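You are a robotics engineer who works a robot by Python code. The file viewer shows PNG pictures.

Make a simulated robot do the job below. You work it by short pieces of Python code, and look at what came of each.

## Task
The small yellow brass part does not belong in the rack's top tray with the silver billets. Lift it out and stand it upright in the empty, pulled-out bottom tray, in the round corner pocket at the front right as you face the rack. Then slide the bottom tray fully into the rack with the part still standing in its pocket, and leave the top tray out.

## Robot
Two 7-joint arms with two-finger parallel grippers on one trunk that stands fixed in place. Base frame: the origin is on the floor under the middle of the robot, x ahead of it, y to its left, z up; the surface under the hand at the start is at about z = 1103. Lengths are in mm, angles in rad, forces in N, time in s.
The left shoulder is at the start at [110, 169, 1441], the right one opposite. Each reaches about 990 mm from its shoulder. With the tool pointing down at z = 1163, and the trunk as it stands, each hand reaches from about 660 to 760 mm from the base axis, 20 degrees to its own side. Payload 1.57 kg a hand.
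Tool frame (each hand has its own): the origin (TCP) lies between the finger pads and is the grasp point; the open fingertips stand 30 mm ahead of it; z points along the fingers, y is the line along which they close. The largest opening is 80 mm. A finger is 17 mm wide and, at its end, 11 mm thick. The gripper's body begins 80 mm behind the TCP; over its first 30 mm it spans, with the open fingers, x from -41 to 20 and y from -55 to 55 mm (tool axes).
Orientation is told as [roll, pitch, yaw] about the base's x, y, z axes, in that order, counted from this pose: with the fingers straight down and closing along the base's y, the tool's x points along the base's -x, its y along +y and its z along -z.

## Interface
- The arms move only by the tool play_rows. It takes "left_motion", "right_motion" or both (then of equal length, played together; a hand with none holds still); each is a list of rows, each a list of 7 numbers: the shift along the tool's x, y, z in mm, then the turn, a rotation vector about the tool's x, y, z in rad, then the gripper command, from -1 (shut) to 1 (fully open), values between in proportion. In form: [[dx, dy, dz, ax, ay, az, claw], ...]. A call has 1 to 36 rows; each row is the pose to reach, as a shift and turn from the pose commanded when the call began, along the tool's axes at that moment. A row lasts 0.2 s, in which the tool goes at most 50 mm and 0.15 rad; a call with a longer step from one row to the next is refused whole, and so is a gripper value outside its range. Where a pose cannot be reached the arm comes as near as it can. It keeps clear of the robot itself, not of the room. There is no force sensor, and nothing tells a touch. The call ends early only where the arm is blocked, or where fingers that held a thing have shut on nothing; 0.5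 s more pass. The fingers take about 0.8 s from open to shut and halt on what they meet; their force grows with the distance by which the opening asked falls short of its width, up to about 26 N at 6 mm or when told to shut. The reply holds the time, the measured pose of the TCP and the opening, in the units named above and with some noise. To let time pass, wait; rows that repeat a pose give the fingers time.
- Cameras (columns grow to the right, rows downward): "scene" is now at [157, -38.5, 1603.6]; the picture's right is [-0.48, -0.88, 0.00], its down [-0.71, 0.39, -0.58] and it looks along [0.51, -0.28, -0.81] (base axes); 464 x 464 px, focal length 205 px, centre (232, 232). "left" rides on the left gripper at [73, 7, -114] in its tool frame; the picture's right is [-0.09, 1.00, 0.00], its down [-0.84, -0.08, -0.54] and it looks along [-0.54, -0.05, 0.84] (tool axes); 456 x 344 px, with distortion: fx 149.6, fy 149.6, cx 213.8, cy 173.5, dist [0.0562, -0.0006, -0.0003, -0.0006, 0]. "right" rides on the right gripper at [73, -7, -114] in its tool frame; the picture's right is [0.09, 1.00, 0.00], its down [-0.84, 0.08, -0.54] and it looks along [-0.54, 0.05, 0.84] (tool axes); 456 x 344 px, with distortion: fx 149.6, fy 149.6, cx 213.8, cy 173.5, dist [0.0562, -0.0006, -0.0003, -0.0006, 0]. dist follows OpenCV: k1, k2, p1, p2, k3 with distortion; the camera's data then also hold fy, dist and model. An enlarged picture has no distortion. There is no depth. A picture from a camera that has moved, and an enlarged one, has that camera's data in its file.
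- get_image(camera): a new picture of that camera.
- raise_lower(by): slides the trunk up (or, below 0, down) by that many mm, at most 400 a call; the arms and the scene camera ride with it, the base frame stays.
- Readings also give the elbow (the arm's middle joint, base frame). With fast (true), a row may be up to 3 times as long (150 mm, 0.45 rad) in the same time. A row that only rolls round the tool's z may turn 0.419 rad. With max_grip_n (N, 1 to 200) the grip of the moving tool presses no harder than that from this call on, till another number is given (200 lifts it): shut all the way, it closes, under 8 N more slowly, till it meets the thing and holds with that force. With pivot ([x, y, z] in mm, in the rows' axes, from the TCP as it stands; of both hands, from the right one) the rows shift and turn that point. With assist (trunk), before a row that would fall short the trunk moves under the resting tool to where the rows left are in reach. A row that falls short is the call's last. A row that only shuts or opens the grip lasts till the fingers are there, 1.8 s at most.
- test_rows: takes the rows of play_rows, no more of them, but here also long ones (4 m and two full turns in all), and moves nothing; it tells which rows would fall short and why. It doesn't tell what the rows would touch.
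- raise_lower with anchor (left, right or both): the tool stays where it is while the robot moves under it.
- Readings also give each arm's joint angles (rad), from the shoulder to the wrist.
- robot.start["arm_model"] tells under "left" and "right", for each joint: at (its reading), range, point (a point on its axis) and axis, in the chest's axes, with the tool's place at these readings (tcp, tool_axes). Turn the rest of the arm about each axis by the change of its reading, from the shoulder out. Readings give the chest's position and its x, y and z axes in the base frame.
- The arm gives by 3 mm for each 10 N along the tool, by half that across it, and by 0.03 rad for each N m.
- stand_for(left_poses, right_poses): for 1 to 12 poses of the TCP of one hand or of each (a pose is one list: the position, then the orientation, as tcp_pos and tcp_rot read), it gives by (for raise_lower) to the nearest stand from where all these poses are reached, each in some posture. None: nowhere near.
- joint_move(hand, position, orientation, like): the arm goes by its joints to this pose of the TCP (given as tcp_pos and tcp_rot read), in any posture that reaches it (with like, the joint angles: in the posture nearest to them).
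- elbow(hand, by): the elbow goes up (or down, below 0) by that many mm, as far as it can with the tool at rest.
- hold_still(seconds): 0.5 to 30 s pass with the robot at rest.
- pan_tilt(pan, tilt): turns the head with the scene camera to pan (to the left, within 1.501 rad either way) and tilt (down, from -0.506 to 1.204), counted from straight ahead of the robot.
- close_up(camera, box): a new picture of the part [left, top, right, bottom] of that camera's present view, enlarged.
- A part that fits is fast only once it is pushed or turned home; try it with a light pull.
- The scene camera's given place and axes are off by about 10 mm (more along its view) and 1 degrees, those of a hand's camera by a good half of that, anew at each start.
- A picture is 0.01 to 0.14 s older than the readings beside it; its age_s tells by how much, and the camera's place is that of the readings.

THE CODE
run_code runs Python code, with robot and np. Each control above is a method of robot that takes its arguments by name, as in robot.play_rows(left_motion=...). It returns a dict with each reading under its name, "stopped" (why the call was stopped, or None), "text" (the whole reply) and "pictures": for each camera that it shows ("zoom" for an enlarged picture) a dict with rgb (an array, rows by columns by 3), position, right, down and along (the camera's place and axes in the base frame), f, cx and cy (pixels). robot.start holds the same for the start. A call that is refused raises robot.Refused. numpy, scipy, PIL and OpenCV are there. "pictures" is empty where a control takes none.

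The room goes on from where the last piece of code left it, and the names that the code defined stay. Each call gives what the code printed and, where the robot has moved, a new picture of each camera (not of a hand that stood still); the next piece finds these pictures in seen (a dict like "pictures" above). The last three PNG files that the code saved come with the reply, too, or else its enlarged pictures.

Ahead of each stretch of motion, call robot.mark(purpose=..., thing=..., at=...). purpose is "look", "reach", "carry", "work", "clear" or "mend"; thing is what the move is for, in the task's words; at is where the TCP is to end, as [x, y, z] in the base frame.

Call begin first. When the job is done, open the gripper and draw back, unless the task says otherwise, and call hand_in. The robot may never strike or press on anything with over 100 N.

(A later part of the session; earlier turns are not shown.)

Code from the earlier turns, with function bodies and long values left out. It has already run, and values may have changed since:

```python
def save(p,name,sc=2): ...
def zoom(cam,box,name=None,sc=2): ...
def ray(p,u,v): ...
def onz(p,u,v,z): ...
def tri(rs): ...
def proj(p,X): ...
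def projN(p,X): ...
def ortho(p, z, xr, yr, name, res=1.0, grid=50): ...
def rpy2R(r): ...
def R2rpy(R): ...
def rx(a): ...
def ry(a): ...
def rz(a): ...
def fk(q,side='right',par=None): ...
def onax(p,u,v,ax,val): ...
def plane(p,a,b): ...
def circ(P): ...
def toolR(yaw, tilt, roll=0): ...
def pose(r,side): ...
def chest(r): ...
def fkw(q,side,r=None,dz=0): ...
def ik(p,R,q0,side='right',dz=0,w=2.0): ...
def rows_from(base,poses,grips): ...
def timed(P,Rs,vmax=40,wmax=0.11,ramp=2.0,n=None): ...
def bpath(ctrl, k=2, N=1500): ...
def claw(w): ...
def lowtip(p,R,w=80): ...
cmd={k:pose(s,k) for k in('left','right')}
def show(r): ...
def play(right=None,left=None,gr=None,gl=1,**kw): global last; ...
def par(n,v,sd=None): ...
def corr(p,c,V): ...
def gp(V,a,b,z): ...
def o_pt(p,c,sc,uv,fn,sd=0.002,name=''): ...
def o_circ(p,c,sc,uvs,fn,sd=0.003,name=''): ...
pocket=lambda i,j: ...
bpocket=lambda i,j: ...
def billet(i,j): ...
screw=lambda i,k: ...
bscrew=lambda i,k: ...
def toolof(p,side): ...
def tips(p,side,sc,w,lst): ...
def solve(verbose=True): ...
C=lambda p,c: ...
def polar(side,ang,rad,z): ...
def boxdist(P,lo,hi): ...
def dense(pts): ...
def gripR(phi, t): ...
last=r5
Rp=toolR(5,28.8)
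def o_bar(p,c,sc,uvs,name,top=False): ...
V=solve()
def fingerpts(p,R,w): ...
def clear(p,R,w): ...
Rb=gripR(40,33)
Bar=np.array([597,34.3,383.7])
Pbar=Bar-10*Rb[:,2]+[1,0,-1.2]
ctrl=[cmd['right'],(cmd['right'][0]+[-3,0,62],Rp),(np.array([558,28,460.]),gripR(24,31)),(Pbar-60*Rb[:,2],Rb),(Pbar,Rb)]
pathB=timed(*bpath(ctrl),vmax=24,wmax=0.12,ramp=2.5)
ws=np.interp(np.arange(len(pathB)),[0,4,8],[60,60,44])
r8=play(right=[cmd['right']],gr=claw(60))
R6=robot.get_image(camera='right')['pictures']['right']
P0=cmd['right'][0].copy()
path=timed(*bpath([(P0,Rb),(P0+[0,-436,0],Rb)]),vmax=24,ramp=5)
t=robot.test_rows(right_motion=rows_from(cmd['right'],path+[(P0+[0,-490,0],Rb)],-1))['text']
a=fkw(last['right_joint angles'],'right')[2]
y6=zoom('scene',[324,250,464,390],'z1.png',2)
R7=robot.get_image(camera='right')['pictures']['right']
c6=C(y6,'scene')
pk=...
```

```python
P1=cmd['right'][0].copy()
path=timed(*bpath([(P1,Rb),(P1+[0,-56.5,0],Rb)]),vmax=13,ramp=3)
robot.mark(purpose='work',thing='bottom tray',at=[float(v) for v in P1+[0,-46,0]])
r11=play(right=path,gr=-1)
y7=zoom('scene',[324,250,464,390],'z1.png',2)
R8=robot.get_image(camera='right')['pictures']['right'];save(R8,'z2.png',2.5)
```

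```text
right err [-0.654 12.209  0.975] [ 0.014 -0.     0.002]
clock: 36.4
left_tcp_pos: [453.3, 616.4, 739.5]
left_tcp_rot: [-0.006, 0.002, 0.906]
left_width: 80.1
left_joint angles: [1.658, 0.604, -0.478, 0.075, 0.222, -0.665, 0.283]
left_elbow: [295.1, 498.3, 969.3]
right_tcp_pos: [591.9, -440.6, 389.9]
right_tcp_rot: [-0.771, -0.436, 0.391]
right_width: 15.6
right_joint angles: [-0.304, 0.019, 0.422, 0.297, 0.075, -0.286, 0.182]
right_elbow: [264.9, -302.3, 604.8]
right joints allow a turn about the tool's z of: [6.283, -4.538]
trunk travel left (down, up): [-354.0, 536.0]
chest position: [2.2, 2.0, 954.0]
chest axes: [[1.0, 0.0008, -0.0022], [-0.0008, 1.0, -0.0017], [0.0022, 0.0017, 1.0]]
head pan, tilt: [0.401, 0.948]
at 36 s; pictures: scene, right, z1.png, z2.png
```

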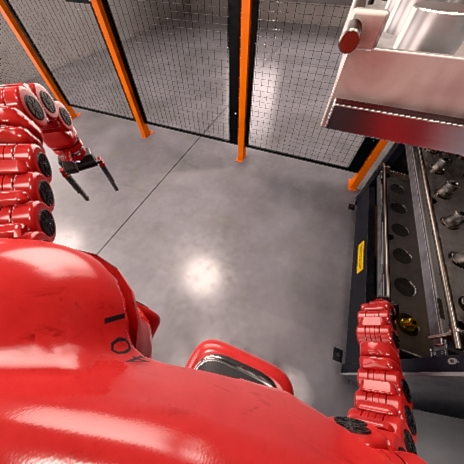

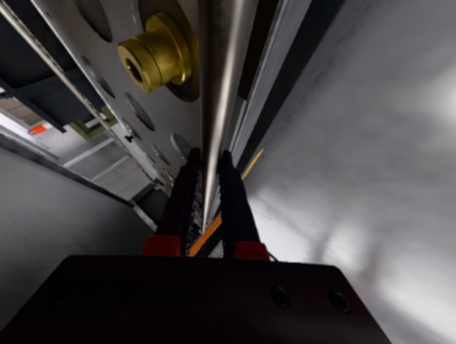

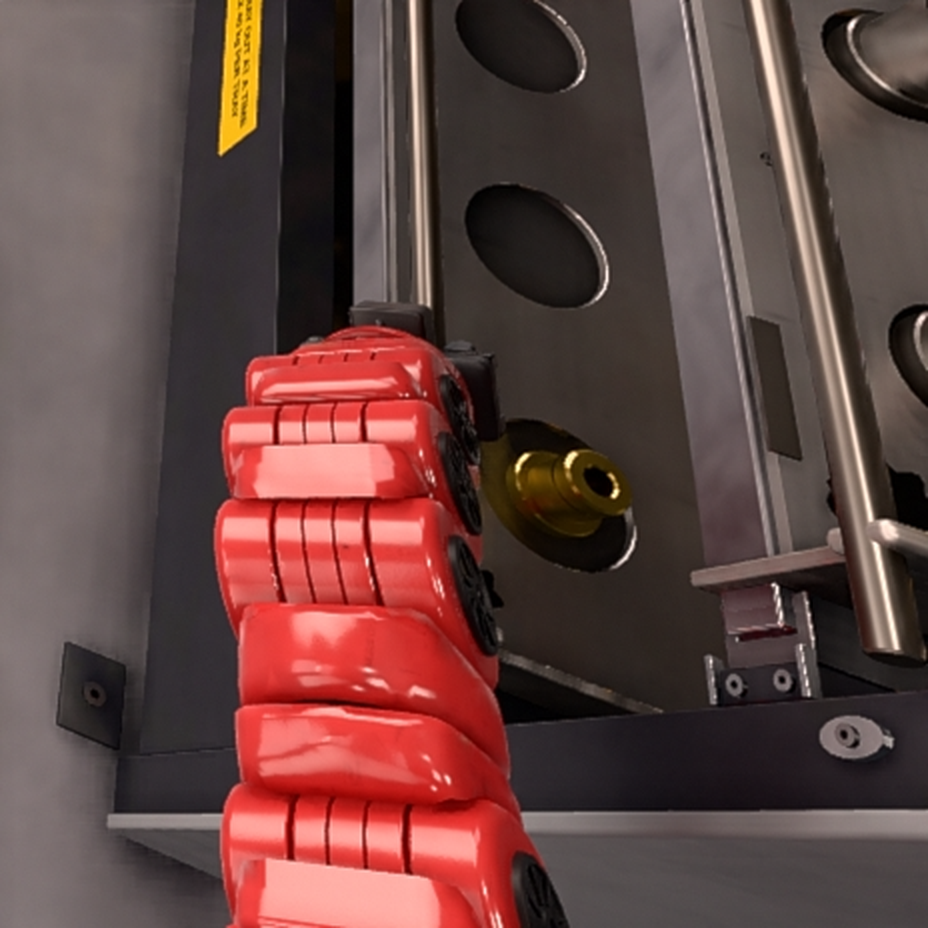

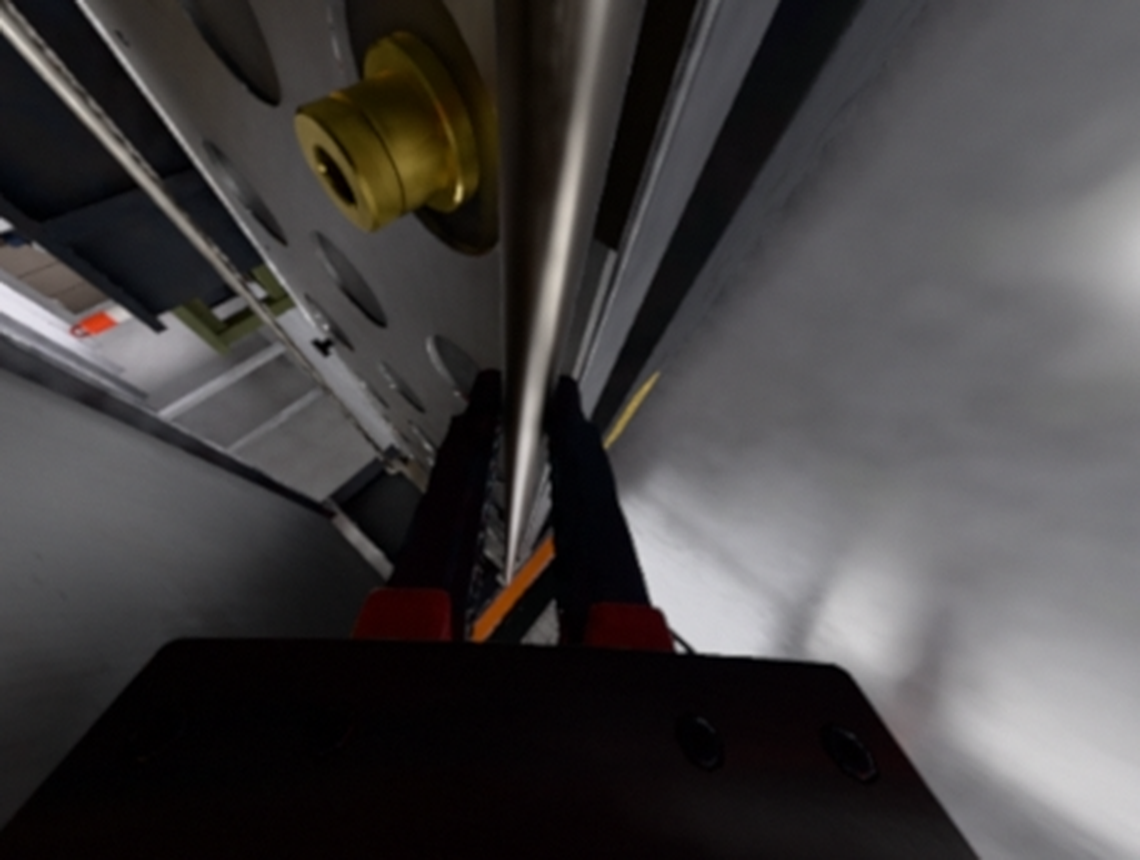

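```python
c7=C(y7,'scene')
pk=circ([onz(c7,u/2,v/2,V['zb']) for u,v in [(464,220),(479,191),(507,183),(555,198),(595,235),(610,275),(595,302),(560,307),(513,290),(478,255)]]);print('pocket row 1',pk,'=> bar y',pk[0][1]+V['bary'])
print('bar',[onz(c7,u/2,v/2,383.9) for u,v in [(418,5),(427,295)]])
print('3rd bar',[onz(c7,u/2,v/2,638.1) for u,v in [(894,654),(769,3)]])
print('front lower edges',[onz(c7,u/2,v/2,300) for u,v in [(351,5),(353,295)]],[onz(c7,u/2,v/2,554.2) for u,v in [(628,5),(703,560)]])
```

```text
pocket row 1 (array([ 724.536, -538.585]), np.float64(41.83127247658393)) => bar y -446.562818467044
bar [array([ 851.041, -445.733,  383.9  ]), array([ 636.167, -445.817,  383.9  ])]
3rd bar [array([ 409.677, -446.968,  638.1  ]), array([ 698.715, -448.429,  638.1  ])]
front lower edges [array([ 903.197, -448.543,  300.   ]), array([ 666.73 , -450.051,  300.   ])] [array([ 749.29 , -450.201,  554.2  ]), array([ 457.067, -451.1  ,  554.2  ])]
at 36 s; pictures: none, as the robot has not moved
```

```python
P2=cmd['right'][0]+[0,10.5,0]
Pend=P2+[-45,150,85]
back=timed(*bpath([(P2,Rb),(P2-70*Rb[:,2],Rb),(Pend,gripR(33,33))]),vmax=32,ramp=2.5)
t=robot.test_rows(right_motion=rows_from(cmd['right'],[(P2,Rb)]+back,0))['text'];print(t)
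assert t.startswith('every')
robot.mark(purpose='clear',thing='bottom tray',at=[float(v) for v in Pend])
r12=play(right=[(P2-[0,5,0],Rb),(P2,Rb)],gr=claw(44))
assert r12['right_width']>35
r13=play(right=back,gr=[claw(w) for w in np.interp(np.arange(len(back)),[2,len(back)-1],[44,80])])
y8=zoom('scene',[344,270,464,390],'z1.png',2)
R9=robot.get_image(camera='right')['pictures']['right'];save(R9,'z2.png',2.5)
y9=zoom('scene',[304,0,464,160],'z3.png',2)
```

```text
every row is in reach
right err [-1.554 -0.391  1.075] [0.001 0.004 0.001]
clock: 37.4
left_tcp_pos: [452.8, 616.1, 739.4]
left_tcp_rot: [-0.006, 0.001, 0.908]
left_width: 80.1
left_joint angles: [1.658, 0.604, -0.476, 0.073, 0.22, -0.665, 0.281]
left_elbow: [295.1, 498.3, 969.3]
right_tcp_pos: [591.0, -442.7, 390.0]
right_tcp_rot: [-0.783, -0.427, 0.395]
right_width: 43.6
right_joint angles: [-0.309, 0.019, 0.421, 0.298, 0.058, -0.29, 0.182]
right_elbow: [265.7, -296.8, 604.6]
right joints allow a turn about the tool's z of: [6.283, -3.665]
trunk travel left (down, up): [-354.0, 536.0]
chest position: [4.1, -0.3, 954.3]
chest axes: [[1.0, -0.0003, -0.0021], [0.0003, 1.0, -0.0008], [0.0021, 0.0008, 1.0]]
head pan, tilt: [0.401, 0.948]
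right err [-0.754 -0.891  0.275] [-0.003  0.003  0.   ]
clock: 39.7
left_tcp_pos: [453.3, 615.9, 739.6]
left_tcp_rot: [-0.005, 0.0, 0.905]
left_width: 80.1
left_joint angles: [1.658, 0.602, -0.478, 0.073, 0.218, -0.665, 0.283]
left_elbow: [293.8, 498.0, 971.6]
right_tcp_pos: [546.8, -293.2, 474.2]
right_tcp_rot: [-0.661, -0.471, 0.341]
right_width: 79.7
right_joint angles: [-0.182, -0.04, 0.419, 0.545, 0.113, -0.538, 0.333]
right_elbow: [239.0, -270.1, 629.1]
right joints allow a turn about the tool's z of: [3.84, -3.491]
trunk travel left (down, up): [-354.0, 536.0]
chest position: [2.2, 0.8, 955.4]
chest axes: [[1.0, 0.0, -0.0019], [0.0, 1.0, -0.001], [0.0019, 0.001, 1.0]]
head pan, tilt: [0.401, 0.948]
at 40 s; pictures: scene, right, z1.png, z2.png, z3.png
```

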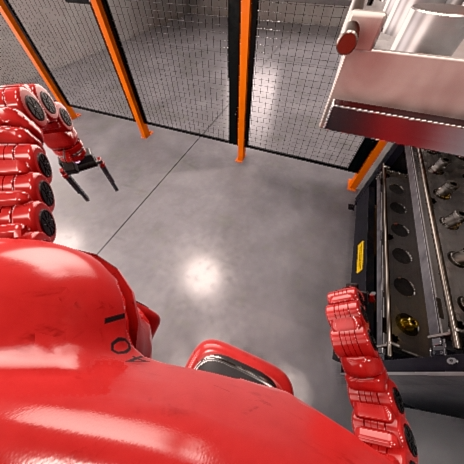

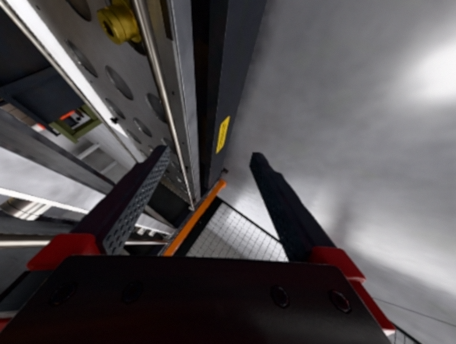

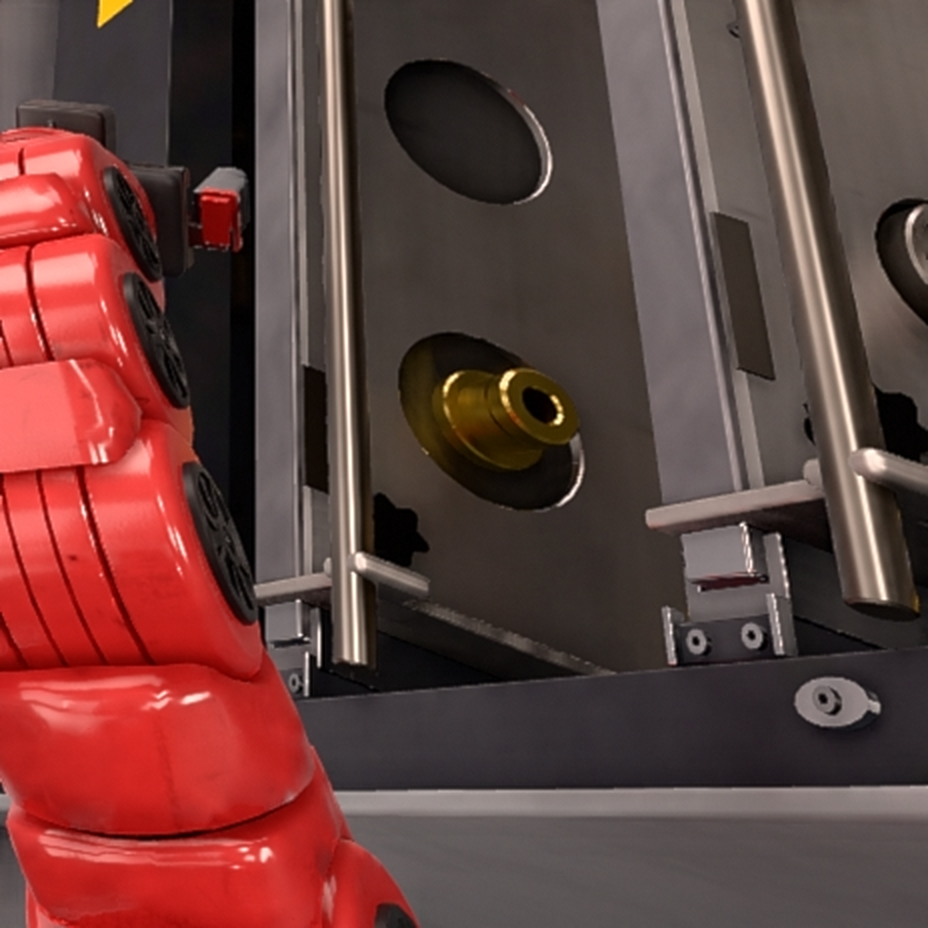

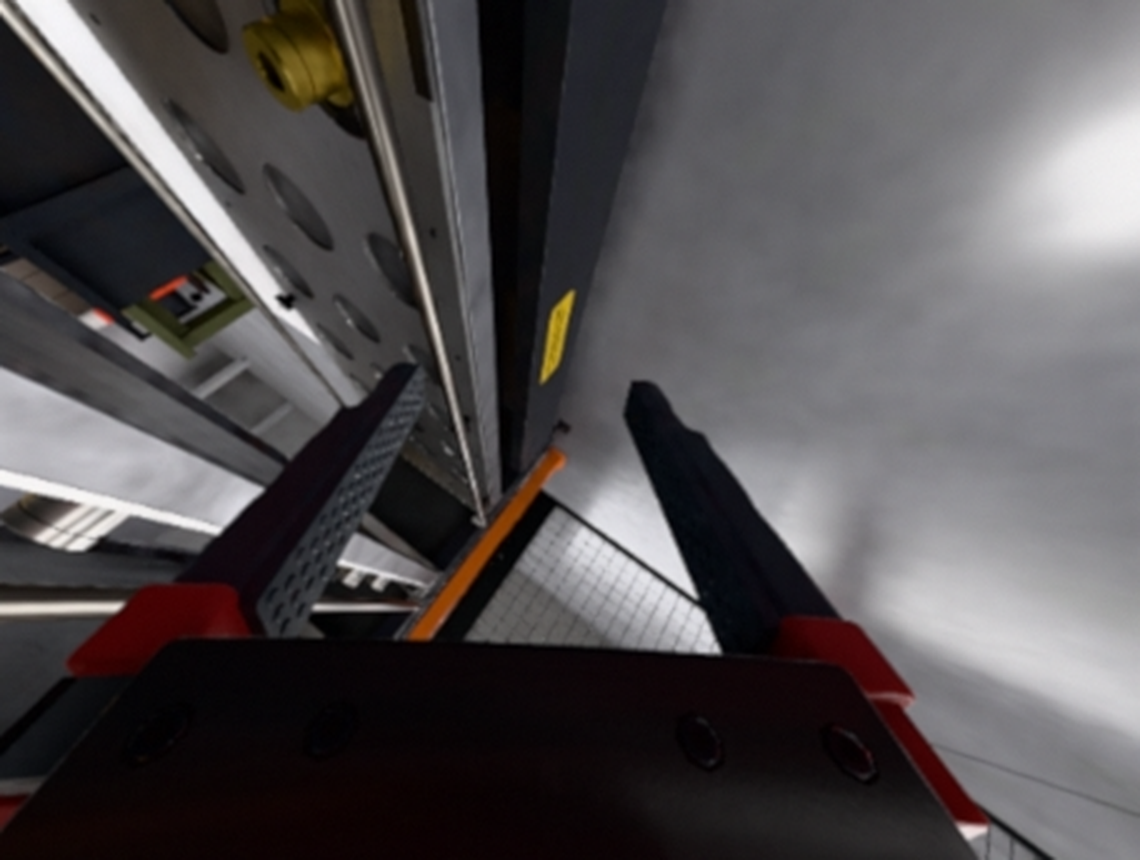

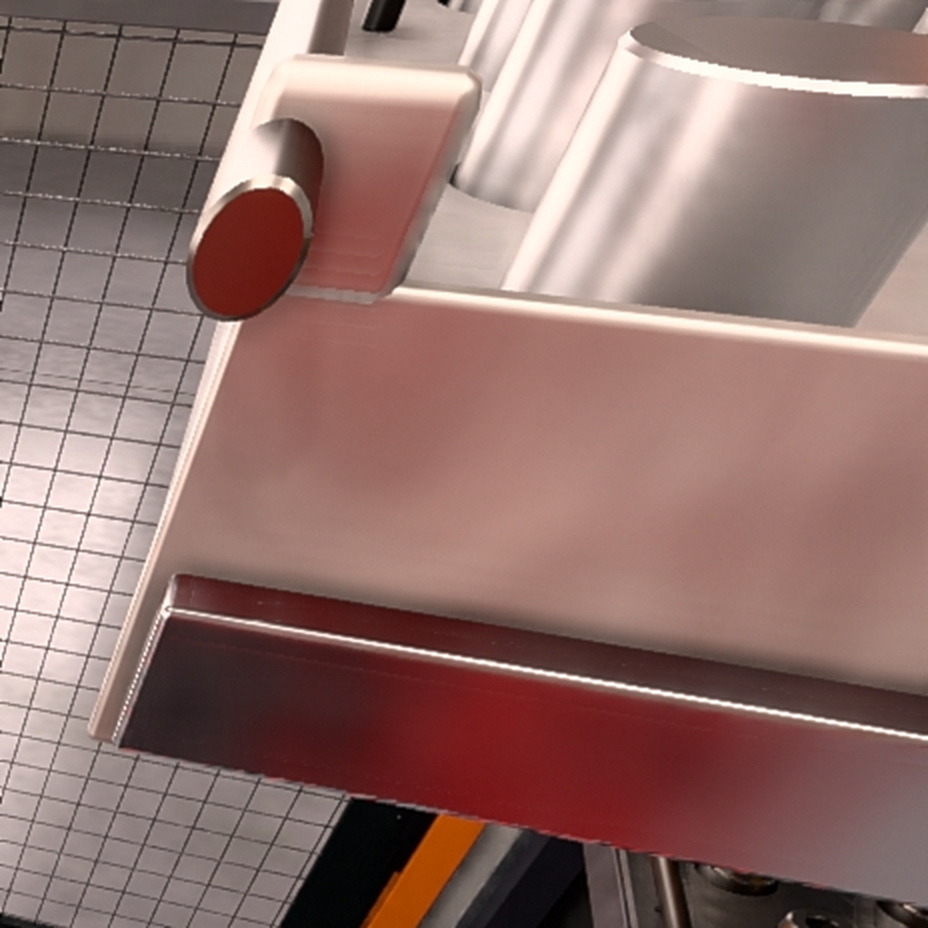

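```python
c8=C(y8,'scene')
print('bottom bar end',onz(c8,355/2,665/2,383.9),'3rd bar end',onz(c8,883/2,608/2,638.1))
print('pocket',circ([onz(c8,u/2,v/2,V['zb']) for u,v in [(398,383),(415,343),(450,331),(505,350),(586,460),(570,502),(535,511),(470,487),(420,440)]]))
print('part top',onz(c8,540/2,406/2,376.5))
print('top bar end',onax(C(y9,'scene'),248/2,252/2,0,408))
```

```text
bottom bar end [ 409.062 -446.034  383.9  ] 3rd bar end [ 409.034 -447.339  638.1  ]
pocket (array([ 563.777, -539.187]), np.float64(41.74727275536267))
part top [ 561.731 -536.91   376.5  ]
top bar end [ 408.      30.853 1146.385]
at 40 s; pictures: none, as the robot has not moved
```

Request:
hand_in()

```text
Handed in.
```

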